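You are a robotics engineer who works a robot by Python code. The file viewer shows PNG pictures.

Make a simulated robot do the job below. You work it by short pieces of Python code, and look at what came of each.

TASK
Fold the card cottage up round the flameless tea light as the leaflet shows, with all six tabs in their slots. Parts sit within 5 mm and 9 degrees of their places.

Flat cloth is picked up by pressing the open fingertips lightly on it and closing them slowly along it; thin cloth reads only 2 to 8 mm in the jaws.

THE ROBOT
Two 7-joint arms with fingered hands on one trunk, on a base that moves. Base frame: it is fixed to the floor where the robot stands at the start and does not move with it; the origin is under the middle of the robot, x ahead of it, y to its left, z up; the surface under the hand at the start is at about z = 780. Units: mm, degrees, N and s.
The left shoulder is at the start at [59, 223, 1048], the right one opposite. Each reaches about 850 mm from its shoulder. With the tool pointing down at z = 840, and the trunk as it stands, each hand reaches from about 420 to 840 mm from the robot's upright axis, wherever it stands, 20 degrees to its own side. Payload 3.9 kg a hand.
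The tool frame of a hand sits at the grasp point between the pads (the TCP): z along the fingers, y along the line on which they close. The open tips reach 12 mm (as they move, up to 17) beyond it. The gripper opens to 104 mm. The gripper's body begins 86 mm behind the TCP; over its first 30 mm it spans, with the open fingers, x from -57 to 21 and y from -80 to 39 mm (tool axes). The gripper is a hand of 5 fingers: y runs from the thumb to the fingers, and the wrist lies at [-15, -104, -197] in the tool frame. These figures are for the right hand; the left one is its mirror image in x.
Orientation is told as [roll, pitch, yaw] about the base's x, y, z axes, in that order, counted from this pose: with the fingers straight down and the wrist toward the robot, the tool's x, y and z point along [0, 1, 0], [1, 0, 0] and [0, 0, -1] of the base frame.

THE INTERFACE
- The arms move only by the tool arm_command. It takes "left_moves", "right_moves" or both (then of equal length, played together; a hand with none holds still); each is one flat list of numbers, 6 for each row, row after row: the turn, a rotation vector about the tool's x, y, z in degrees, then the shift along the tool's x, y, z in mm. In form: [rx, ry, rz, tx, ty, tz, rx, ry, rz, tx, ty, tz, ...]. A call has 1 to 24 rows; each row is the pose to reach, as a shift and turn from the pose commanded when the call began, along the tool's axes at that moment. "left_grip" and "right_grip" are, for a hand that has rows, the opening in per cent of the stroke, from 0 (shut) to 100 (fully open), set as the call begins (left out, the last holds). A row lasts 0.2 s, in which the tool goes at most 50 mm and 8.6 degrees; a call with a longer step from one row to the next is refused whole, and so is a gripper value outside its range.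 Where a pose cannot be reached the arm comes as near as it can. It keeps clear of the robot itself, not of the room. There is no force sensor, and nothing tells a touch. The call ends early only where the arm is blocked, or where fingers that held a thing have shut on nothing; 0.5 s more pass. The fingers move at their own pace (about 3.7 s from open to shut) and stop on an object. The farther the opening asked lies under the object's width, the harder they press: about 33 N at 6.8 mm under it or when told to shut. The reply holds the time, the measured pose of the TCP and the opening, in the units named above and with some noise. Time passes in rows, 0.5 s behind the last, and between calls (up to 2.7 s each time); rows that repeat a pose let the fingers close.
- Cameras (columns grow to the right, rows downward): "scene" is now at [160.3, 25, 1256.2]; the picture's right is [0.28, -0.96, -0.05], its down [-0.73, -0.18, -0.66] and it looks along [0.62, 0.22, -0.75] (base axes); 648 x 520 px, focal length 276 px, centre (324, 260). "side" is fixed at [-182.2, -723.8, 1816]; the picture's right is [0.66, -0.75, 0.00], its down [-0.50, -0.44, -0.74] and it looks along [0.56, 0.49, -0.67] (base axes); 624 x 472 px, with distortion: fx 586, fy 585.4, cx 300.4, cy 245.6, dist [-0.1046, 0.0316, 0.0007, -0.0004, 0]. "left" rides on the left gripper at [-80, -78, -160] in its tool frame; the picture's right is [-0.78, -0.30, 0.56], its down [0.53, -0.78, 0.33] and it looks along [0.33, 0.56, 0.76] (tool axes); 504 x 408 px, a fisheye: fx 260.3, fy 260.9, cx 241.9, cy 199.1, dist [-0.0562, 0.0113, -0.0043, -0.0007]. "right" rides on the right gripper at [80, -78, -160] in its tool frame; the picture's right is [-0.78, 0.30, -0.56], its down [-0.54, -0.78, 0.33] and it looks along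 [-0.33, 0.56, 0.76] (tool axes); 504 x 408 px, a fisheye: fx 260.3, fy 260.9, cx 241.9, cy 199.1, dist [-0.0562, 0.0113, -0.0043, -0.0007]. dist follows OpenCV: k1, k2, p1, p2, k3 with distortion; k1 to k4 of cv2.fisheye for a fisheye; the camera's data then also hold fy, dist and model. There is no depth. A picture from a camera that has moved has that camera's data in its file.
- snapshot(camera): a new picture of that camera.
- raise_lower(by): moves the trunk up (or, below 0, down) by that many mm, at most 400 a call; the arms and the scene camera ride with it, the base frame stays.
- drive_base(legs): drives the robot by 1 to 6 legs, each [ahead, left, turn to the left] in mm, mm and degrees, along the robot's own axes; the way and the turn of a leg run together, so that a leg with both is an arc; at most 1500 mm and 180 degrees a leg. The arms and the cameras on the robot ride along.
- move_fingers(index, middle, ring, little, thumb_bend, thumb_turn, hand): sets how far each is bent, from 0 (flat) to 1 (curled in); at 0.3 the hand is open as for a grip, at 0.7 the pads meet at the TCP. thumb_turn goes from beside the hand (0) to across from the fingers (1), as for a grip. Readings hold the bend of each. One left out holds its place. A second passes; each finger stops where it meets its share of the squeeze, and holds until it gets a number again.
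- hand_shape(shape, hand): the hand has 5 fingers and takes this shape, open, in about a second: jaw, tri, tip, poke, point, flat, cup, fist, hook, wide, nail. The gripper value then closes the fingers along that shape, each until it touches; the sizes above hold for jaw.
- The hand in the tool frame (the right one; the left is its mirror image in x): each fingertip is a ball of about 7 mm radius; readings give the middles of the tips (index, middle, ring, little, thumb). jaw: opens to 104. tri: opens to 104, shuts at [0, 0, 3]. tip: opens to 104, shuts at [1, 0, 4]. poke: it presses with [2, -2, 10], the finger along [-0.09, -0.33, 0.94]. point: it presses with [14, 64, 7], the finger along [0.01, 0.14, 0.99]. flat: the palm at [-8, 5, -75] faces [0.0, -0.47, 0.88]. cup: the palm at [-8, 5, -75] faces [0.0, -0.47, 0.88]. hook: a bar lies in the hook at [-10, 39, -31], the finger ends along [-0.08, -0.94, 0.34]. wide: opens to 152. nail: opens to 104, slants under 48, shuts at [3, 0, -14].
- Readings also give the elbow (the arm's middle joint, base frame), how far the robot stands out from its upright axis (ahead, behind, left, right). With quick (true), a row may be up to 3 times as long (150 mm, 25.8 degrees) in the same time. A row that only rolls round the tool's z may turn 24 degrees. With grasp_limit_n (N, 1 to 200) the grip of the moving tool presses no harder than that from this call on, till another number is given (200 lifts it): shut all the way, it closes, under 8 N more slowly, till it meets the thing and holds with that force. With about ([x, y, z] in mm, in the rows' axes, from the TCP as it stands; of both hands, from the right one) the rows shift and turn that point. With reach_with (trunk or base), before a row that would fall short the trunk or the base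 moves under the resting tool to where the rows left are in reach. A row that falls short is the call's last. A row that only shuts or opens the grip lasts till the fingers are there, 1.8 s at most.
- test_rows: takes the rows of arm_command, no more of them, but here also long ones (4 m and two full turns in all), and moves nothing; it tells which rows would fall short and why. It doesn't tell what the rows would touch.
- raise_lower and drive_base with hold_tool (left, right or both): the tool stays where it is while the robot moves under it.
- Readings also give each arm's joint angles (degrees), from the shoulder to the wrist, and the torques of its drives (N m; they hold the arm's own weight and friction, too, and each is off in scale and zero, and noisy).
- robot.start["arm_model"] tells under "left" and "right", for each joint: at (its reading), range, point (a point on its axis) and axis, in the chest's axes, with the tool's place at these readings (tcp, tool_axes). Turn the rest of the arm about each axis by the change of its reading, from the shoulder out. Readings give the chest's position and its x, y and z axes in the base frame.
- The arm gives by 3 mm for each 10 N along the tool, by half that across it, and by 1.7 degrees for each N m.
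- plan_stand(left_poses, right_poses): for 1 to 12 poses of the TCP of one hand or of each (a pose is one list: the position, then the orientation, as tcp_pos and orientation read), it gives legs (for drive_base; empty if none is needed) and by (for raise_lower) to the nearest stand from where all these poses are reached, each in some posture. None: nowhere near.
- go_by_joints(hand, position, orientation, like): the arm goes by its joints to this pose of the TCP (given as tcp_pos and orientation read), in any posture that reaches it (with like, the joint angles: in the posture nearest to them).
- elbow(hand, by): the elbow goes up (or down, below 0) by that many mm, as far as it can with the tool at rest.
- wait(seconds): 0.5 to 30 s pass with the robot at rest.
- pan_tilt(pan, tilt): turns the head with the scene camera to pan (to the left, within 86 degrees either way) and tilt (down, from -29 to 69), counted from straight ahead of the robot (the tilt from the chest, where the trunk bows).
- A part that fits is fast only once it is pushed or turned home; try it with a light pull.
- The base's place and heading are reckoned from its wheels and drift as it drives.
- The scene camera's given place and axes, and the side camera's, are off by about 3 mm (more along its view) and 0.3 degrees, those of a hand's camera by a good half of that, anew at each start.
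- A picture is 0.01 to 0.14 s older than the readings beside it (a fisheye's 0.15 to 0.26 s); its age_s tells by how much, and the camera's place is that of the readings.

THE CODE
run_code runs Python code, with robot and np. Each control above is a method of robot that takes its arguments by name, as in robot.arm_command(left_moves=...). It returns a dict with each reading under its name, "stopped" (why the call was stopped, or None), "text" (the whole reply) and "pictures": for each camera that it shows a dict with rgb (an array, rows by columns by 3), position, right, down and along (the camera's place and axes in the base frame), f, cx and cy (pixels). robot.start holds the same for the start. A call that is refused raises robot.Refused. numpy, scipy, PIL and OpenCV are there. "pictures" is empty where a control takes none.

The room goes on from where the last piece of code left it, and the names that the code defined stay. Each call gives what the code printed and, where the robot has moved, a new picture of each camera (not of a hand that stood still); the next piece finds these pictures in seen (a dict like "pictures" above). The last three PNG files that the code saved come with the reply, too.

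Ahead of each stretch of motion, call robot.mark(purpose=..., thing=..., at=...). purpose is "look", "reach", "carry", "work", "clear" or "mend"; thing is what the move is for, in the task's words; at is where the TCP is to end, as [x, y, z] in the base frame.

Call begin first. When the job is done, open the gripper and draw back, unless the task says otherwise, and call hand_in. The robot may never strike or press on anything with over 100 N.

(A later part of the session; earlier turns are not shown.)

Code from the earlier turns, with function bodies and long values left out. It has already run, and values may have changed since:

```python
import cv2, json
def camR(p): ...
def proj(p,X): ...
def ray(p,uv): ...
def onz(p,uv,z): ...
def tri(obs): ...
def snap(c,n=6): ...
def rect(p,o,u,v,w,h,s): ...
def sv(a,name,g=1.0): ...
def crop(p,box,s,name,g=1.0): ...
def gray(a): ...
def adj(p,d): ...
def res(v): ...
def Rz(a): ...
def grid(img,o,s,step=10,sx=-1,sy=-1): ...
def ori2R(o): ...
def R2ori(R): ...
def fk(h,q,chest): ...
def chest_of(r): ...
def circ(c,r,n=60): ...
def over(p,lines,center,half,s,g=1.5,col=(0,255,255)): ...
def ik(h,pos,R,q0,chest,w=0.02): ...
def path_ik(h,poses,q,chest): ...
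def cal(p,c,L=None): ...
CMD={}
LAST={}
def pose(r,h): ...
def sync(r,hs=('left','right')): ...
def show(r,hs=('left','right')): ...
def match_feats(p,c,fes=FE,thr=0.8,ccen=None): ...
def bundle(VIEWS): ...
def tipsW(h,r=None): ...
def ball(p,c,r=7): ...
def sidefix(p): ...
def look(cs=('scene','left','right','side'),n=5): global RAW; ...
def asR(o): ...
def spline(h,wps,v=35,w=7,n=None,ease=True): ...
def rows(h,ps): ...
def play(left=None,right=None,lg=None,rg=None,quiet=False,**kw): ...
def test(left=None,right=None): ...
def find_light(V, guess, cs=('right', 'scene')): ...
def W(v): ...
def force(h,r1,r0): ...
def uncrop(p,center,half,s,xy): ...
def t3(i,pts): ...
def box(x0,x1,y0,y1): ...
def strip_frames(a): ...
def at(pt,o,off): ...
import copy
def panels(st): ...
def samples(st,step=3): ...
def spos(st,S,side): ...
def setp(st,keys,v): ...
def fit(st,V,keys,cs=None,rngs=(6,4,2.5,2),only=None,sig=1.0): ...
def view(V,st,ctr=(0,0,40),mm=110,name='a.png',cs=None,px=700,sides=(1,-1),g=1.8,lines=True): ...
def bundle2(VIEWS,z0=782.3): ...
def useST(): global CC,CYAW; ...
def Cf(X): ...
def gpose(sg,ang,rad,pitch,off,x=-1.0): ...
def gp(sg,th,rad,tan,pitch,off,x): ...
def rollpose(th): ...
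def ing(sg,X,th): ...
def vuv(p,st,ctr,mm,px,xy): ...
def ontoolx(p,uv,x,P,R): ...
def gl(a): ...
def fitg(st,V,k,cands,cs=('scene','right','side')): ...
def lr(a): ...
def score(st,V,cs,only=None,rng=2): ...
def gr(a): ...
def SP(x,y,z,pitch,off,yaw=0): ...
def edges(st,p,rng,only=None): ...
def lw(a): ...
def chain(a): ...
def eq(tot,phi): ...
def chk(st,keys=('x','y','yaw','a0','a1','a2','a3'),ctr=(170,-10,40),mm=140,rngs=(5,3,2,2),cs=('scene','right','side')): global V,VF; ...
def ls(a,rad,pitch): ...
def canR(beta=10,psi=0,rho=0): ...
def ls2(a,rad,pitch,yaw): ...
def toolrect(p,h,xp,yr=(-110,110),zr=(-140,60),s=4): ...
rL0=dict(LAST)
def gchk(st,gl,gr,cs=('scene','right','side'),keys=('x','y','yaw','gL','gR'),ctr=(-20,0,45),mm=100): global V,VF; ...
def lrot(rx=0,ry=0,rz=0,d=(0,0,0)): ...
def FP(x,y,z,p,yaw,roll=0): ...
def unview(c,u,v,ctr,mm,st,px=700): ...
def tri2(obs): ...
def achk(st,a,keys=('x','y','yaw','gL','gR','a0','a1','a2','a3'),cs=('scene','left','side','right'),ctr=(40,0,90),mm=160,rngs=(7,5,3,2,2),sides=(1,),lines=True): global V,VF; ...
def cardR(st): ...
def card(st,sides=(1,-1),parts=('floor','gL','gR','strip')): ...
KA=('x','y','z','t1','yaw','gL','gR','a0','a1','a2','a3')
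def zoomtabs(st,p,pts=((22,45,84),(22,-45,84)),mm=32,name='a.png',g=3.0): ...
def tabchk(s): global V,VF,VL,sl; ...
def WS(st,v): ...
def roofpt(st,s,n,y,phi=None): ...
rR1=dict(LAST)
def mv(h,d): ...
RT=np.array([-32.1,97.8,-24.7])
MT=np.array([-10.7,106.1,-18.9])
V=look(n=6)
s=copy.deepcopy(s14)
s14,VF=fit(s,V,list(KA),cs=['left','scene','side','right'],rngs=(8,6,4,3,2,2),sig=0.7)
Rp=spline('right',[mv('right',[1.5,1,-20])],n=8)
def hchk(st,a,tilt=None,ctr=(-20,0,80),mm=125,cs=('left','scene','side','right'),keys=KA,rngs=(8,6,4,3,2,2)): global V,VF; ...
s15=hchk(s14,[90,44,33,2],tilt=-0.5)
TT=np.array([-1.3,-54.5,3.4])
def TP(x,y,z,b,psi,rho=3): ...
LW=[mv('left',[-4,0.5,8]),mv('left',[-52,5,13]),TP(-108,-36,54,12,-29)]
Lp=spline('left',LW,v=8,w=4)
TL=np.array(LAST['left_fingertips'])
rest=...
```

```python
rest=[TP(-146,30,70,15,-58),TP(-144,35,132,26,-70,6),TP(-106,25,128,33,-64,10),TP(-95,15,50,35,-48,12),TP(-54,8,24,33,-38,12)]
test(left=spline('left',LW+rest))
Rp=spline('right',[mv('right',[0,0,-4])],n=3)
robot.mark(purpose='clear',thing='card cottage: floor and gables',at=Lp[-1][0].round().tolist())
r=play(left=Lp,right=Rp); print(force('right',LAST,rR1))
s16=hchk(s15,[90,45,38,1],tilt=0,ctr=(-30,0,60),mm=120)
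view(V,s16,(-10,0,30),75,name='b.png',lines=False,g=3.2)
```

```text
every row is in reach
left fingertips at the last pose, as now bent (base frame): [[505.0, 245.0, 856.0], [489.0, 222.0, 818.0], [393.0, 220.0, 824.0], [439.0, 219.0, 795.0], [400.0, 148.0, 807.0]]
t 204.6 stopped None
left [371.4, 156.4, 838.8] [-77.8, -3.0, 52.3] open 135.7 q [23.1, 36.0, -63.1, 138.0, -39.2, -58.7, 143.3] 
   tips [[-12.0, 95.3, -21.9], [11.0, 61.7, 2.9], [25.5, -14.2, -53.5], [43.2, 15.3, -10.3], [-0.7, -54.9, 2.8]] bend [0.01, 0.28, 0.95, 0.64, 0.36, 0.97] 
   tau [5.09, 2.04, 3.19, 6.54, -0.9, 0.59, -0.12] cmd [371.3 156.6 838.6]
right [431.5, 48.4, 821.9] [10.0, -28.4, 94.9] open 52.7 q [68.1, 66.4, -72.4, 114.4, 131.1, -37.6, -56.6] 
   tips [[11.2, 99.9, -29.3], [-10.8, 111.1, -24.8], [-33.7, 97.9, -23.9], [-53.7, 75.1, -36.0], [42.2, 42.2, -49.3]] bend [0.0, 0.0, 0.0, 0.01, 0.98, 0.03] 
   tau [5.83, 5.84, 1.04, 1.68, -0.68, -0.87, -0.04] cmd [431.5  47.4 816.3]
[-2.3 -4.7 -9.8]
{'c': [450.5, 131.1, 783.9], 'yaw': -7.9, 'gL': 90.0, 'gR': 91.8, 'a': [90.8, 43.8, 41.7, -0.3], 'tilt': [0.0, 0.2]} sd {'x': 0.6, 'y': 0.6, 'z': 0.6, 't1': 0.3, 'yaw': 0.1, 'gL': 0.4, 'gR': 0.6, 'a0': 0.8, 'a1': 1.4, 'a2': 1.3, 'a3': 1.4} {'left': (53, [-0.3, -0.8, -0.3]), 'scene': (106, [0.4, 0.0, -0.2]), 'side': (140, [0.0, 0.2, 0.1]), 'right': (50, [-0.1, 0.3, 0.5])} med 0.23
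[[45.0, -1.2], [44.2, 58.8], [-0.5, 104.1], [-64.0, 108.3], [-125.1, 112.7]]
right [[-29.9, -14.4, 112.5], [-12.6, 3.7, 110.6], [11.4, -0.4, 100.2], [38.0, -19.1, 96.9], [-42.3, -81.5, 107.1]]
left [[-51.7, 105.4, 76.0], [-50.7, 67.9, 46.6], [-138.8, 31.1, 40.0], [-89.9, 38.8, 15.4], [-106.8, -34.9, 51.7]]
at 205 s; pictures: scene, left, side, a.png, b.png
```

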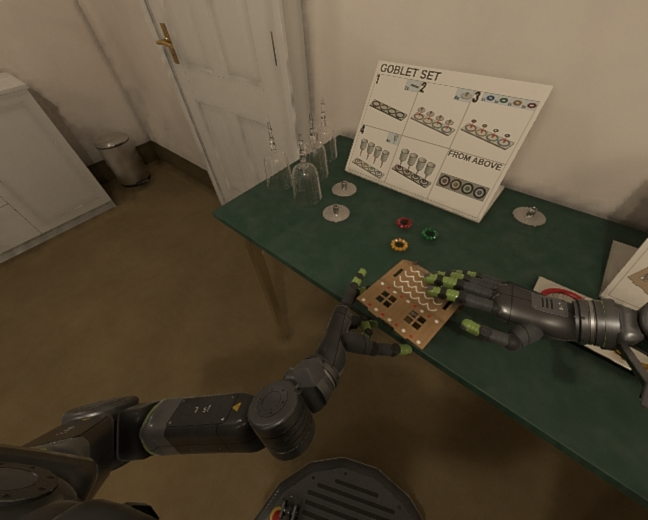

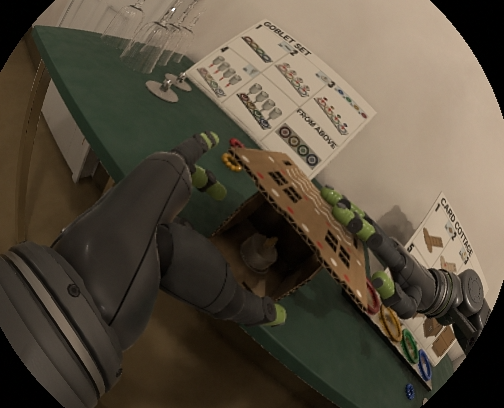

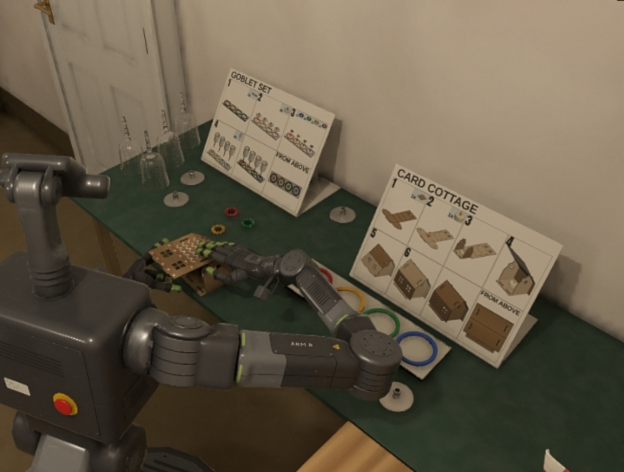

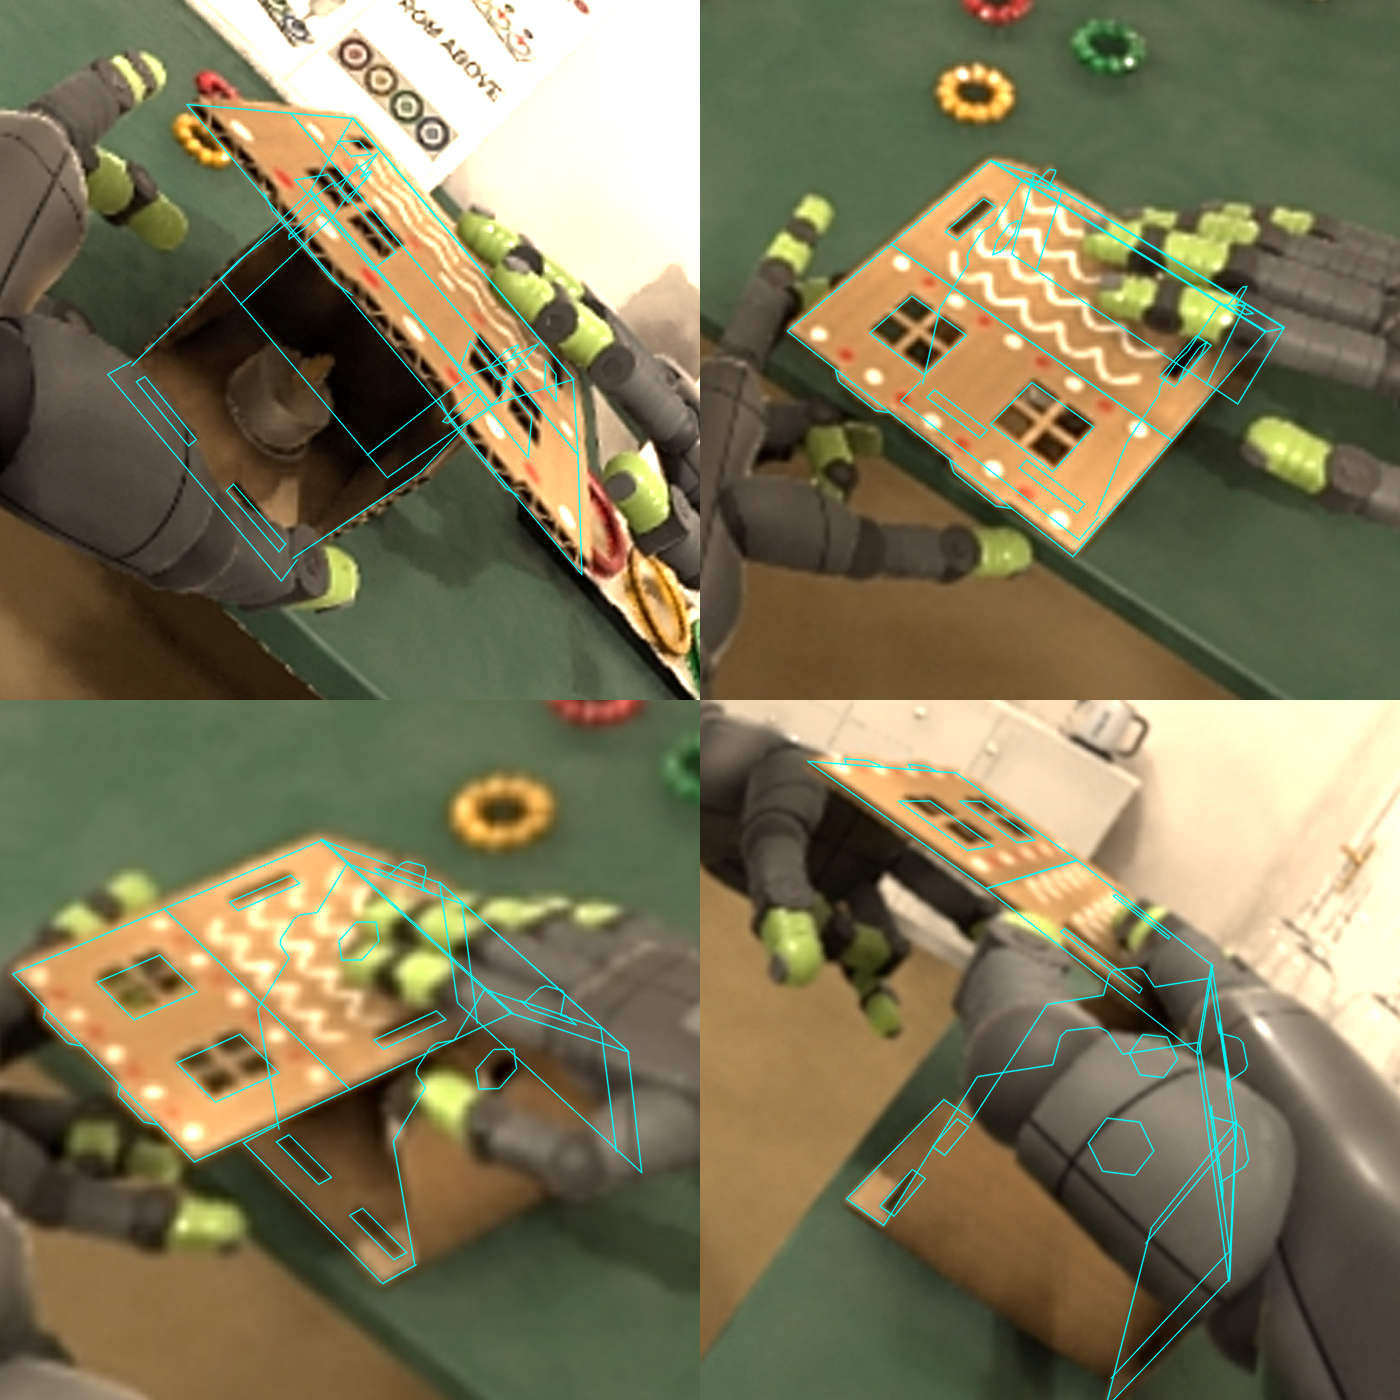

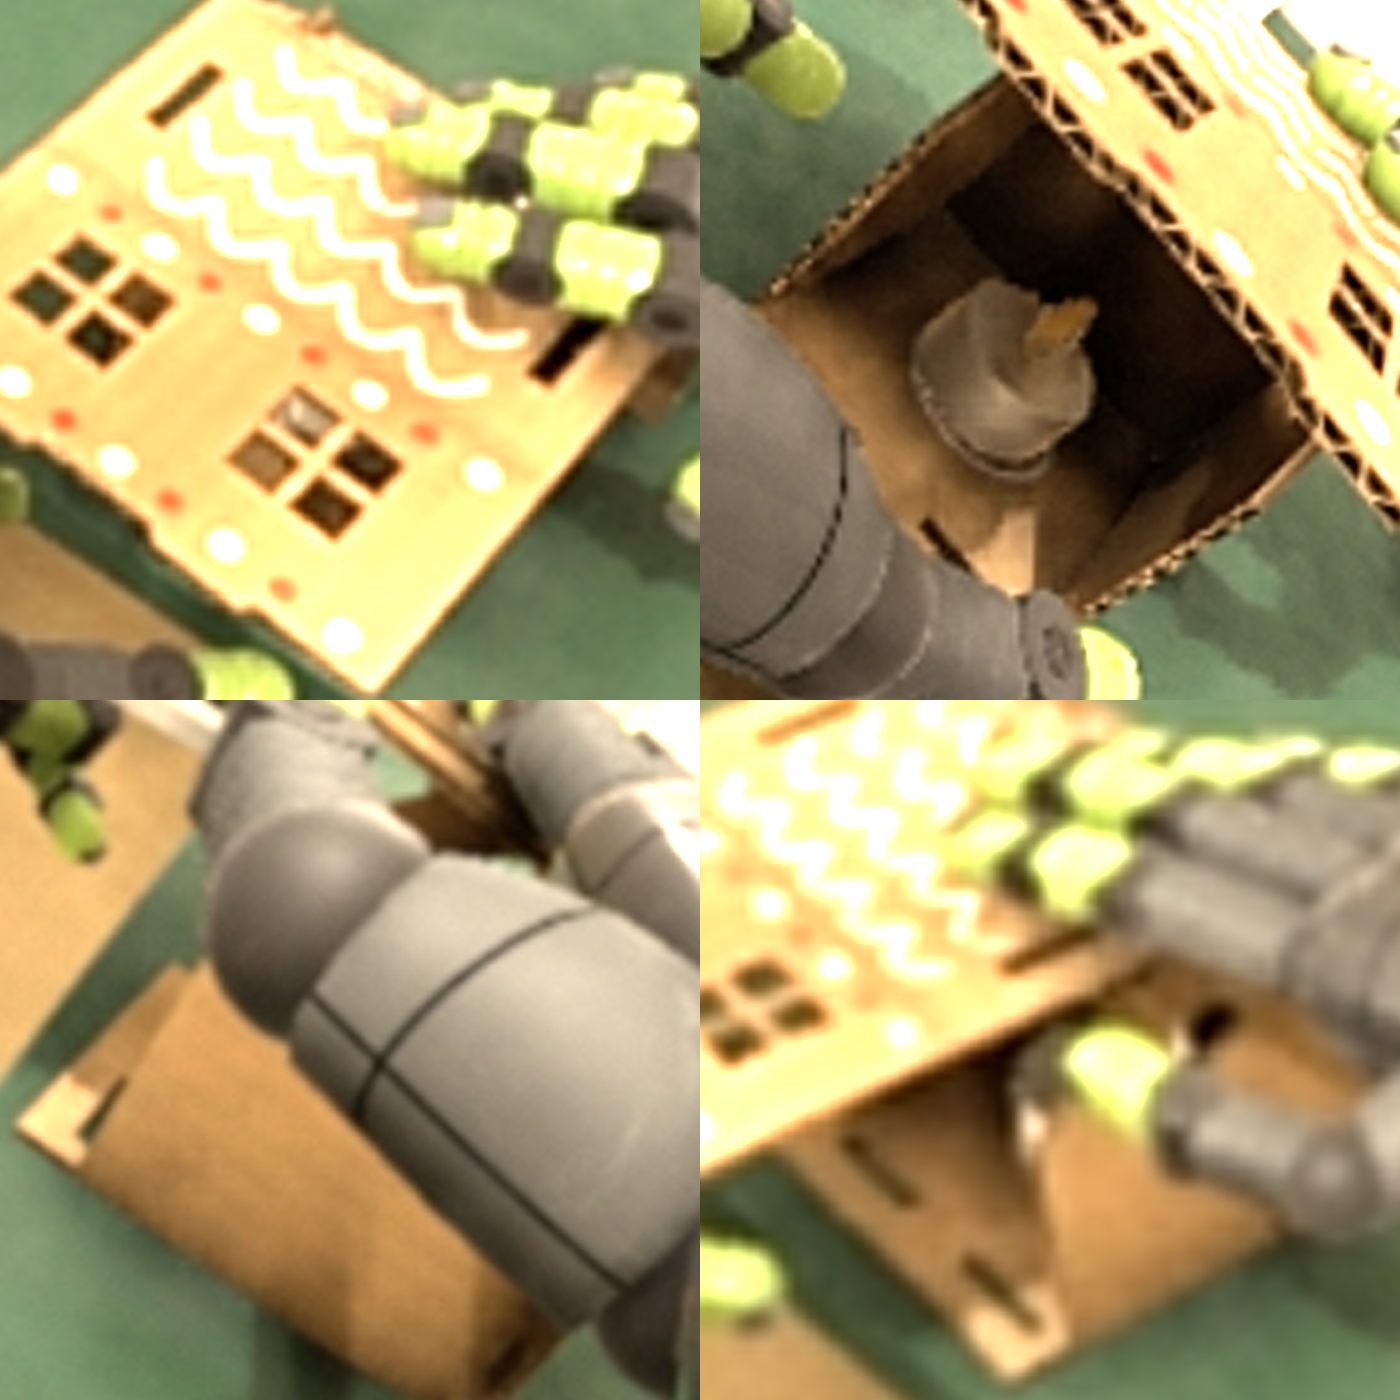

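```python
p=dict(VF['left']); p['rgb']=look(('left',),n=14)['left']['rgb']
def circ3(c,r): t=np.linspace(0,2*np.pi,60); return np.array([WS(s16,[c[0]+r*np.cos(a),c[1]+r*np.sin(a),c[2]]) for a in t])
ims=[]
for z in (0,17.5):
    Rm=cardR(s16); im=np.clip(rect(p,WS(s16,[40,40,z]),Rm@[0,-1,0],Rm@[-1,0,0],80,90,9)*6,0,255).astype(np.uint8).copy()
    for k in range(-40,41,10):
        cv2.line(im,((40-k)*9,0),((40-k)*9,810),(0,160,200),1); cv2.line(im,(0,(40-k)*9),(720,(40-k)*9),(0,160,200),1)
    ims.append(im)
sv(np.hstack(ims),'a.png')
X=WS(s16,[0,0,10]); sv(over(p,[circ3([0,0,0],19),circ3([0,0,17.5],19),np.array([WS(s16,[0,0,17.5]),WS(s16,[0,0,35])])],X,36,11,5),'b.png')
```

```text
at 205 s; pictures: a.png, b.png
```

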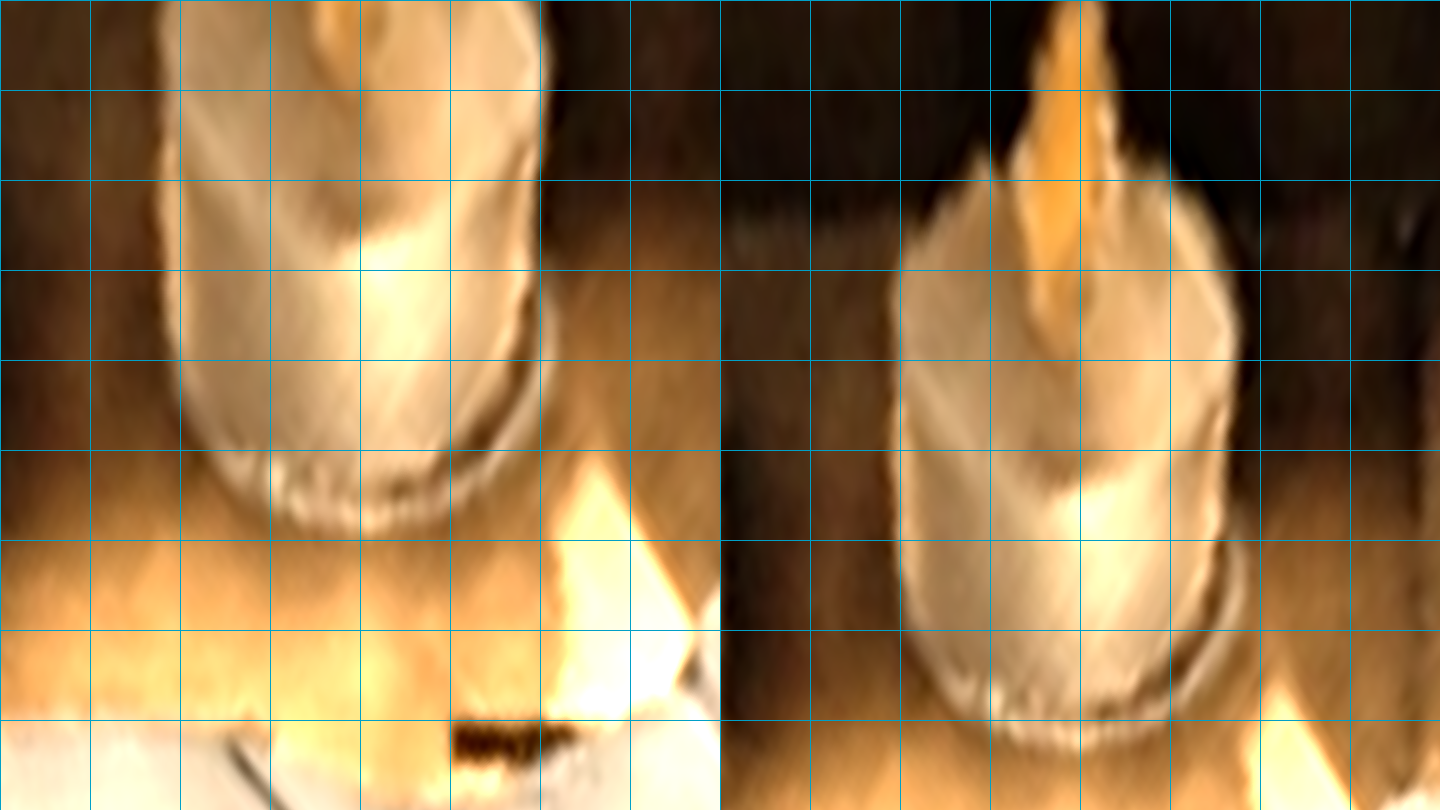

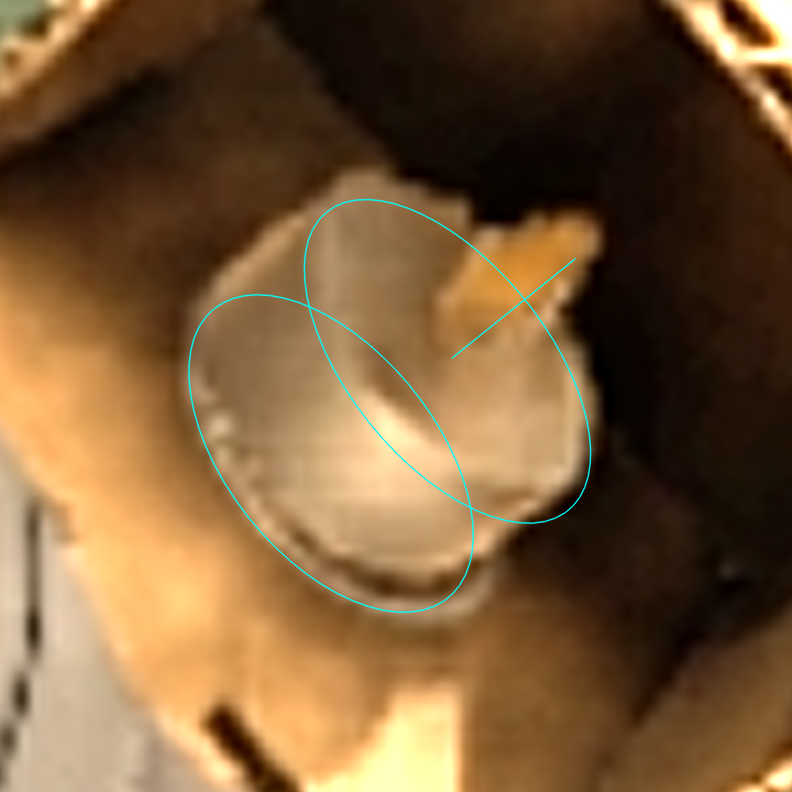

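```python
s16['tilt']=[0,0]; s16['c']=np.array([451.2,131.2,782.4]); s16['gR']=90; ST=s16; useST()
def wallpt(a2,a3,s=43,n=9.2):
    P=chain([90,45,a2,a3]); t=np.radians(135+a2+a3); return P[3]+s*np.array([np.cos(t),np.sin(t)])+n*np.array([np.sin(t),-np.cos(t)])
def WP(a2,a3,b,psi,rho,y=4,**k): q=wallpt(a2,a3,**k); return TP(q[0],y,q[1],b,psi,rho)
LW=[TP(-145,12,66,15,-56),TP(-143,18,120,25,-69,6),TP(-108,5,120,31,-66,10)]
FW=[WP(55,13,33,-62,14),WP(72,15,33,-54,19),WP(82,17,32,-48,22)]
BW=[WP(82,35,31,-45,24),WP(82,59,30,-42,25),WP(90,45,30,-42,25)]
test(left=spline('left',LW+FW+BW))
TL=np.array(LAST['left_fingertips'])
for p,R in LW+FW+BW: print([Cf(p+R@t).round().tolist() for t in list(TL)+[np.array([43,25,-35]),np.array([0,-42,-50])]])
print(Cf(CMD['right'][0]+CMD['right'][1]@RT).round(1),Cf(CMD['right'][0]+CMD['right'][1]@MT).round(1))
```

```text
every row is in reach
left fingertips at the last pose, as now bent (base frame): [[507.0, 216.0, 875.0], [494.0, 199.0, 832.0], [400.0, 214.0, 822.0], [449.0, 209.0, 797.0], [398.0, 143.0, 799.0]]
[[-32.0, 112.0, 90.0], [-49.0, 79.0, 60.0], [-145.0, 86.0, 57.0], [-99.0, 72.0, 30.0], [-146.0, 12.0, 66.0], [-104.0, 97.0, 37.0], [-164.0, 62.0, 79.0]]
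[[-9.0, 82.0, 155.0], [-34.0, 60.0, 120.0], [-125.0, 90.0, 124.0], [-84.0, 71.0, 92.0], [-144.0, 19.0, 120.0], [-83.0, 95.0, 104.0], [-149.0, 68.0, 143.0]]
[[24.0, 67.0, 164.0], [0.0, 49.0, 127.0], [-91.0, 77.0, 133.0], [-50.0, 62.0, 100.0], [-109.0, 6.0, 120.0], [-49.0, 84.0, 114.0], [-115.0, 51.0, 148.0]]
[[22.0, 67.0, 137.0], [0.0, 51.0, 98.0], [-92.0, 75.0, 102.0], [-49.0, 64.0, 70.0], [-106.0, 5.0, 84.0], [-49.0, 85.0, 85.0], [-115.0, 49.0, 115.0]]
[[23.0, 76.0, 116.0], [5.0, 60.0, 75.0], [-89.0, 76.0, 74.0], [-43.0, 69.0, 44.0], [-95.0, 5.0, 53.0], [-46.0, 90.0, 60.0], [-110.0, 46.0, 84.0]]
[[26.0, 84.0, 106.0], [11.0, 67.0, 64.0], [-84.0, 75.0, 58.0], [-36.0, 73.0, 31.0], [-84.0, 5.0, 36.0], [-42.0, 93.0, 47.0], [-104.0, 44.0, 67.0]]
[[31.0, 87.0, 101.0], [19.0, 70.0, 59.0], [-77.0, 75.0, 50.0], [-28.0, 75.0, 24.0], [-74.0, 5.0, 27.0], [-35.0, 94.0, 40.0], [-95.0, 43.0, 58.0]]
[[43.0, 92.0, 98.0], [32.0, 74.0, 55.0], [-63.0, 75.0, 44.0], [-13.0, 77.0, 19.0], [-56.0, 5.0, 21.0], [-22.0, 96.0, 35.0], [-80.0, 42.0, 52.0]]
[[44.0, 92.0, 92.0], [34.0, 74.0, 49.0], [-61.0, 75.0, 38.0], [-12.0, 77.0, 13.0], [-55.0, 5.0, 15.0], [-21.0, 96.0, 29.0], [-79.0, 42.0, 46.0]]
[ 9.4 -1.  95. ] [-14.    2.1  97. ]
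at 205 s; pictures: scene, side
```

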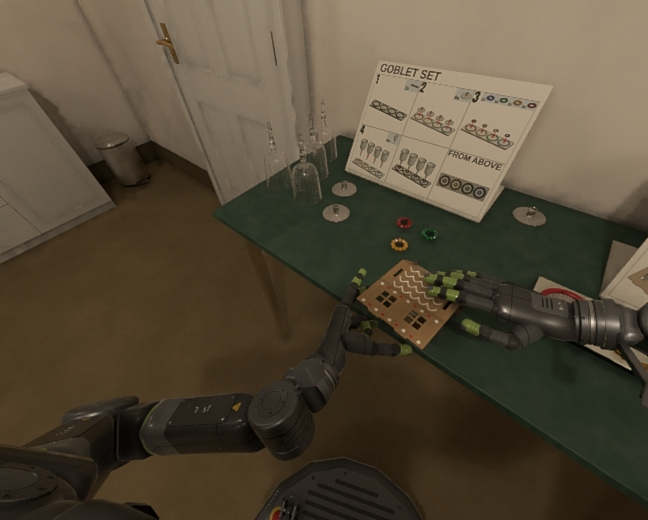

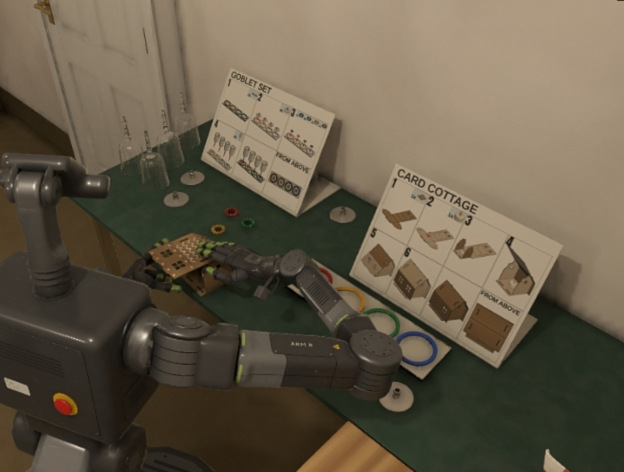

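```python
Lp=spline('left',LW,v=16,w=6); print(len(Lp))
robot.mark(purpose='reach',thing='card cottage: front roof and front wall',at=Lp[-1][0].round().tolist())
r=robot.move_fingers(middle=0.04,little=0.35,hand='left'); show(r,['left'])
Rp=[CMD['right']]*5+spline('right',[at(W([10.5,0,90.5]),[10,-16,94],RT)],n=7)
r=play(left=Lp,right=Rp); print(force('right',LAST,rR1))
s17=hchk(s16,[90,45,48,1],tilt=0,ctr=(-40,0,80),mm=140)
```

```text
12
t 205.9 stopped None
left [371.5, 156.3, 839.0] [-77.8, -3.0, 52.3] open 135.7 q [23.1, 36.0, -63.1, 138.1, -39.2, -58.7, 143.3] 
   tips [[-12.0, 95.3, -21.9], [11.0, 100.3, -14.2], [25.5, -14.2, -53.5], [42.5, 52.1, -16.7], [-0.7, -54.9, 2.8]] bend [0.01, 0.04, 0.95, 0.37, 0.36, 0.97] 
   tau [5.06, 2.41, 3.17, 6.33, -0.99, 0.67, -0.11] cmd [371.3 156.6 838.6]
t 209.0 stopped None
left [397.5, 164.0, 912.4] [-58.5, -8.6, 11.0] open 135.6 q [90.2, 55.8, -92.9, 130.9, 28.9, -22.5, 116.6] 
   tips [[-12.0, 95.3, -21.9], [11.0, 100.3, -14.2], [25.5, -14.2, -53.5], [43.2, 52.0, -17.3], [-0.7, -54.9, 2.8]] bend [0.01, 0.04, 0.95, 0.35, 0.36, 0.97] 
   tau [10.29, 1.58, 6.97, 1.91, -0.51, 0.77, -0.06] cmd [397.1 164.7 911.2]
right [432.6, 41.1, 832.8] [9.8, -18.1, 94.0] open 53.0 q [78.6, 65.9, -77.1, 117.1, 117.3, -42.9, -36.7] 
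   tips [[12.4, 97.5, -26.2], [-9.3, 112.2, -26.4], [-32.4, 100.1, -27.8], [-53.7, 75.1, -36.0], [47.3, 42.3, -47.9]] bend [0.0, 0.0, 0.0, 0.01, 1.0, 0.04] 
   tau [6.74, 3.64, 1.44, 1.38, -0.44, -0.8, 0.15] cmd [432.   38.6 827.9]
[ -1.2  -1.  -10.5]
{'c': [450.4, 132.1, 784.2], 'yaw': -7.9, 'gL': 94.8, 'gR': 90.0, 'a': [90.3, 45.8, 51.9, 0.4], 'tilt': [0.0, 0.9]} sd {'x': 0.6, 'y': 0.7, 'z': 0.7, 't1': 0.3, 'yaw': 0.1, 'gL': 1.0, 'gR': 1.5, 'a0': 0.6, 'a1': 0.9, 'a2': 0.7, 'a3': 0.6} {'left': (84, [-0.6, -0.9, 0.6]), 'scene': (106, [0.7, -0.2, -0.1]), 'side': (130, [0.1, 0.2, 0.1]), 'right': (106, [-0.2, 0.9, -0.5])} med 0.2
[[45.0, -1.2], [44.7, 58.8], [-1.2, 102.9], [-64.2, 94.0], [-124.8, 85.0]]
right [[-31.7, -12.1, 104.9], [-13.9, 7.1, 106.5], [10.9, 1.4, 100.7], [38.1, -18.6, 97.6], [-49.3, -78.0, 113.5]]
left [[22.6, 65.5, 164.2], [29.2, 73.4, 141.7], [-92.2, 75.1, 130.8], [-18.1, 77.6, 108.2], [-109.0, 4.1, 117.4]]
at 209 s; pictures: scene, right, left, side, a.png
```

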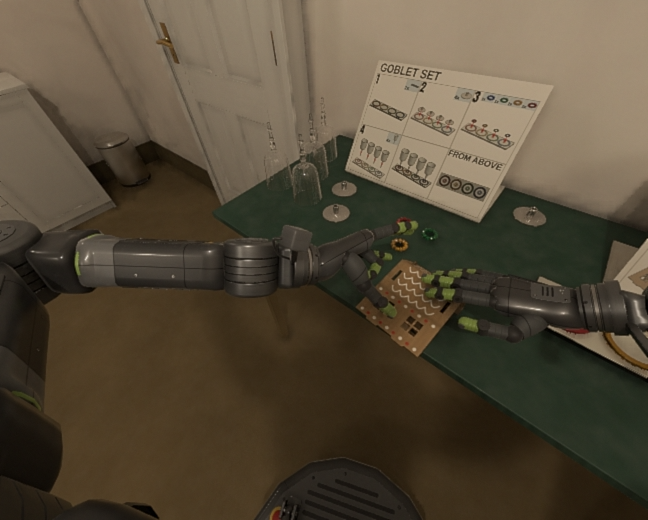

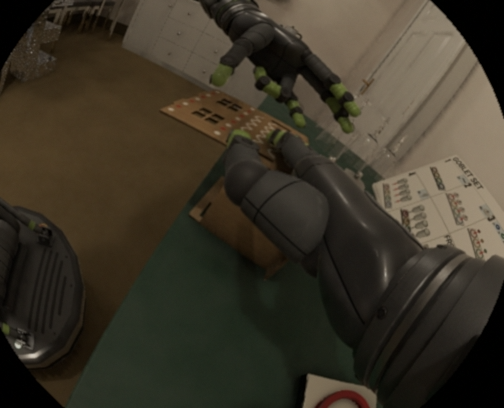

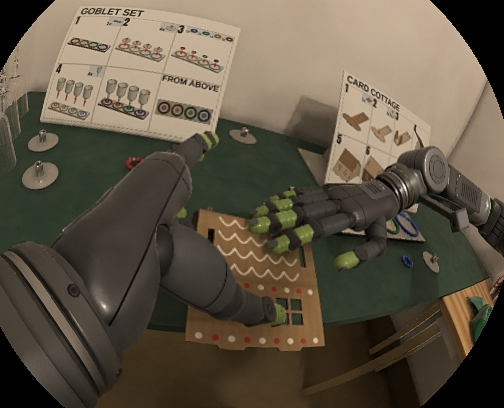

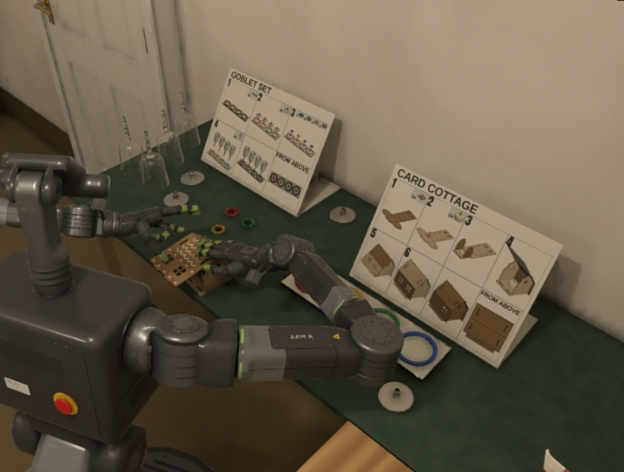

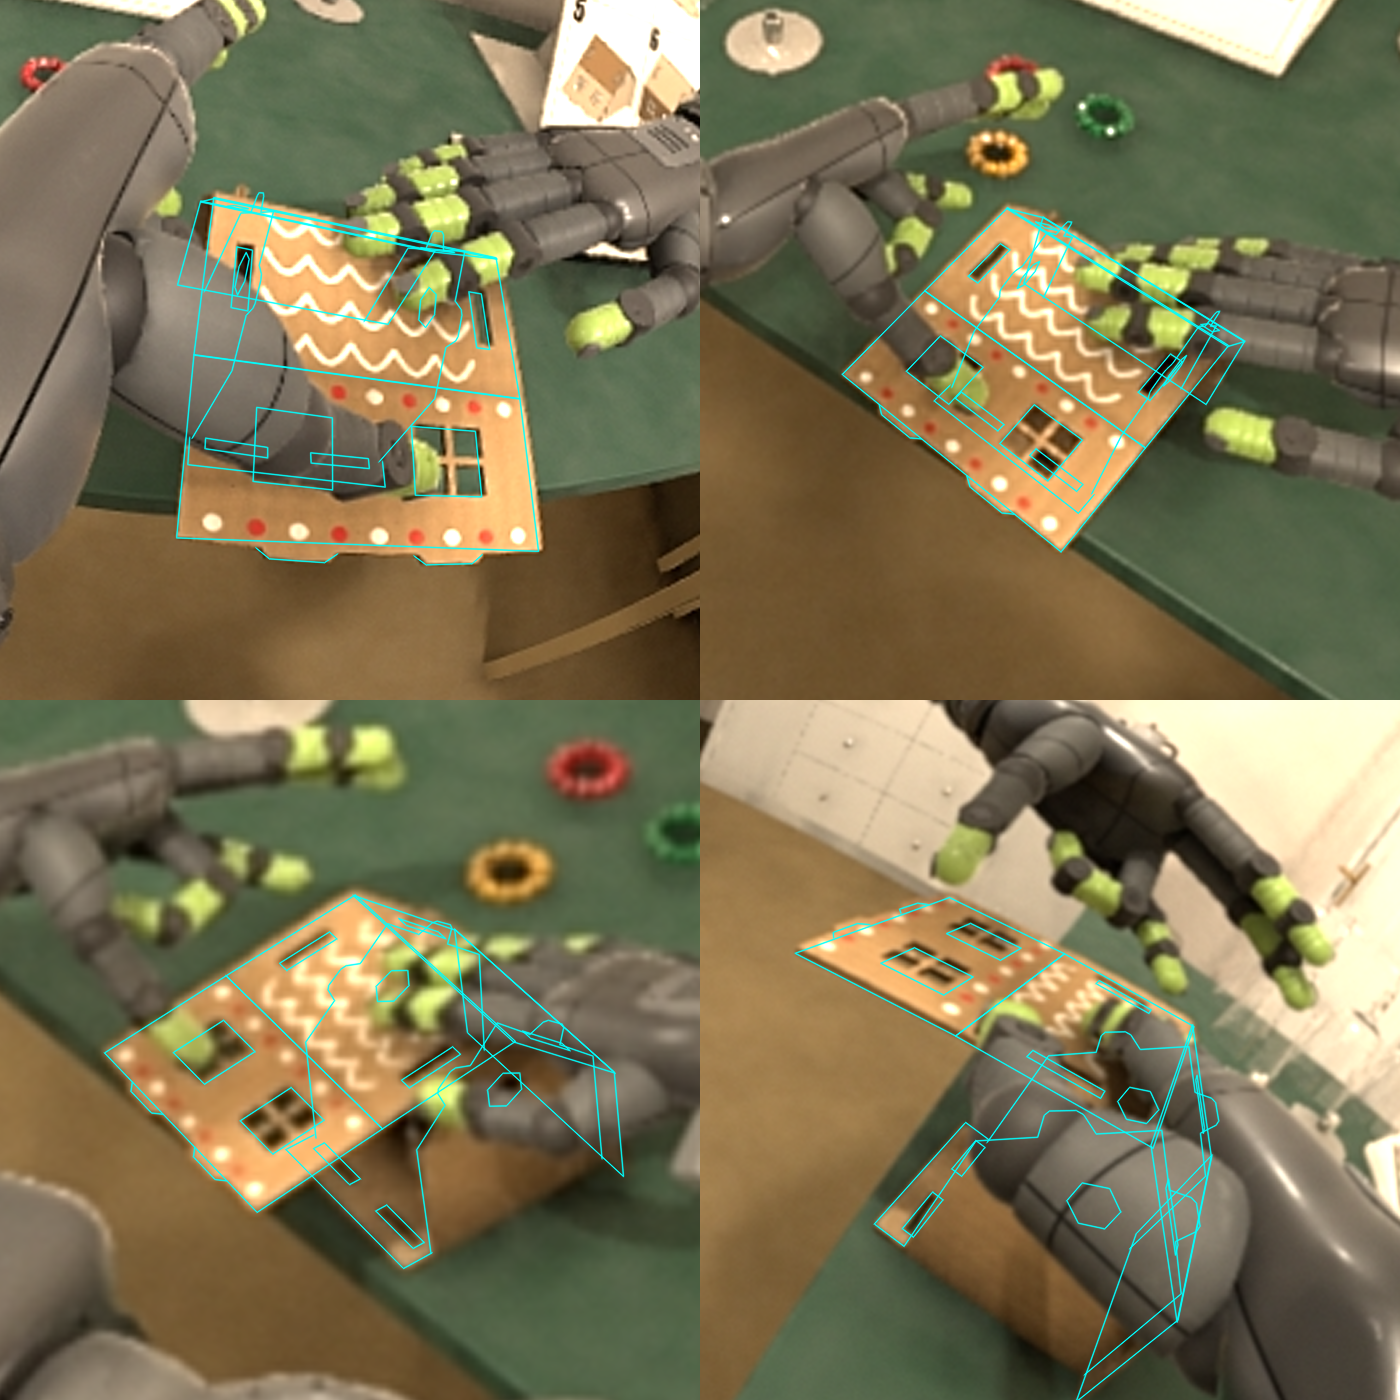

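```python
s17['tilt']=[0,0]; s17['c']=np.array([451.3,131.7,782.4]); s17['gR']=90; s17['gL']=90; ST=s17; useST(); rL1=dict(LAST)
FW=[WP(53,1,32,-64,12,s=49),WP(60,9,33,-60,15,s=49),WP(72,12,33,-54,19,s=49),WP(82,15,32,-48,22,s=49)]
Lp=spline('left',FW,v=9,w=4); print(len(Lp))
robot.mark(purpose='work',thing='card cottage: front roof onto the front tabs',at=Lp[-1][0].round().tolist())
r=play(left=Lp); print(force('left',LAST,rL1),force('right',LAST,rR1))
KB=('x','y','z','t1','yaw','a0','a1','a2','a3')
s18=hchk(s17,[90,45,80,16],tilt=0,ctr=(-30,0,55),mm=110,keys=KB)
view(V,s18,(-30,0,55),95,name='b.png',lines=False,g=2.1)
```

```text
11
t 211.7 stopped None
left [410.8, 172.0, 833.7] [-55.9, -18.6, 22.1] open 136.5 q [58.5, 50.5, -78.3, 130.0, -9.1, -35.8, 124.0] 
   tips [[-12.0, 95.3, -21.9], [11.0, 100.3, -14.2], [25.5, -14.2, -53.5], [43.2, 52.0, -17.3], [-1.4, -53.7, 3.4]] bend [0.01, 0.04, 0.95, 0.35, 0.36, 0.96] 
   tau [8.7, 2.84, 5.81, 3.17, -0.78, 0.3, -0.18] cmd [410.8 170.4 833. ]
[-7.1  4.7  0.8] [-1.9  0.1 -9. ]
{'c': [451.6, 133.1, 784.3], 'yaw': -7.7, 'gL': 90, 'gR': 90, 'a': [90.5, 44.8, 84.2, 6.9], 'tilt': [0.0, 0.0]} sd {'x': 0.7, 'y': 0.6, 'z': 0.8, 't1': 0.3, 'yaw': 0.1, 'a0': 0.7, 'a1': 1.1, 'a2': 0.9, 'a3': 0.8} {'left': (72, [-2.1, -0.3, 0.6]), 'scene': (95, [0.6, 0.0, 0.0]), 'side': (90, [0.0, 0.0, 0.1]), 'right': (70, [0.2, 0.2, -1.3])} med 0.19
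[[45.0, -1.2], [44.5, 58.8], [-0.7, 103.6], [-49.9, 63.2], [-92.2, 18.8]]
right [[-30.1, -13.2, 101.6], [-11.9, 6.1, 102.2], [11.6, 1.8, 97.9], [38.3, -19.8, 94.8], [-43.5, -77.6, 114.2]]
left [[20.9, 84.3, 100.9], [28.3, 96.0, 80.3], [-88.9, 75.9, 53.3], [-14.8, 95.1, 41.3], [-87.8, 4.8, 31.6]]
at 212 s; pictures: scene, left, side, a.png, b.png
```

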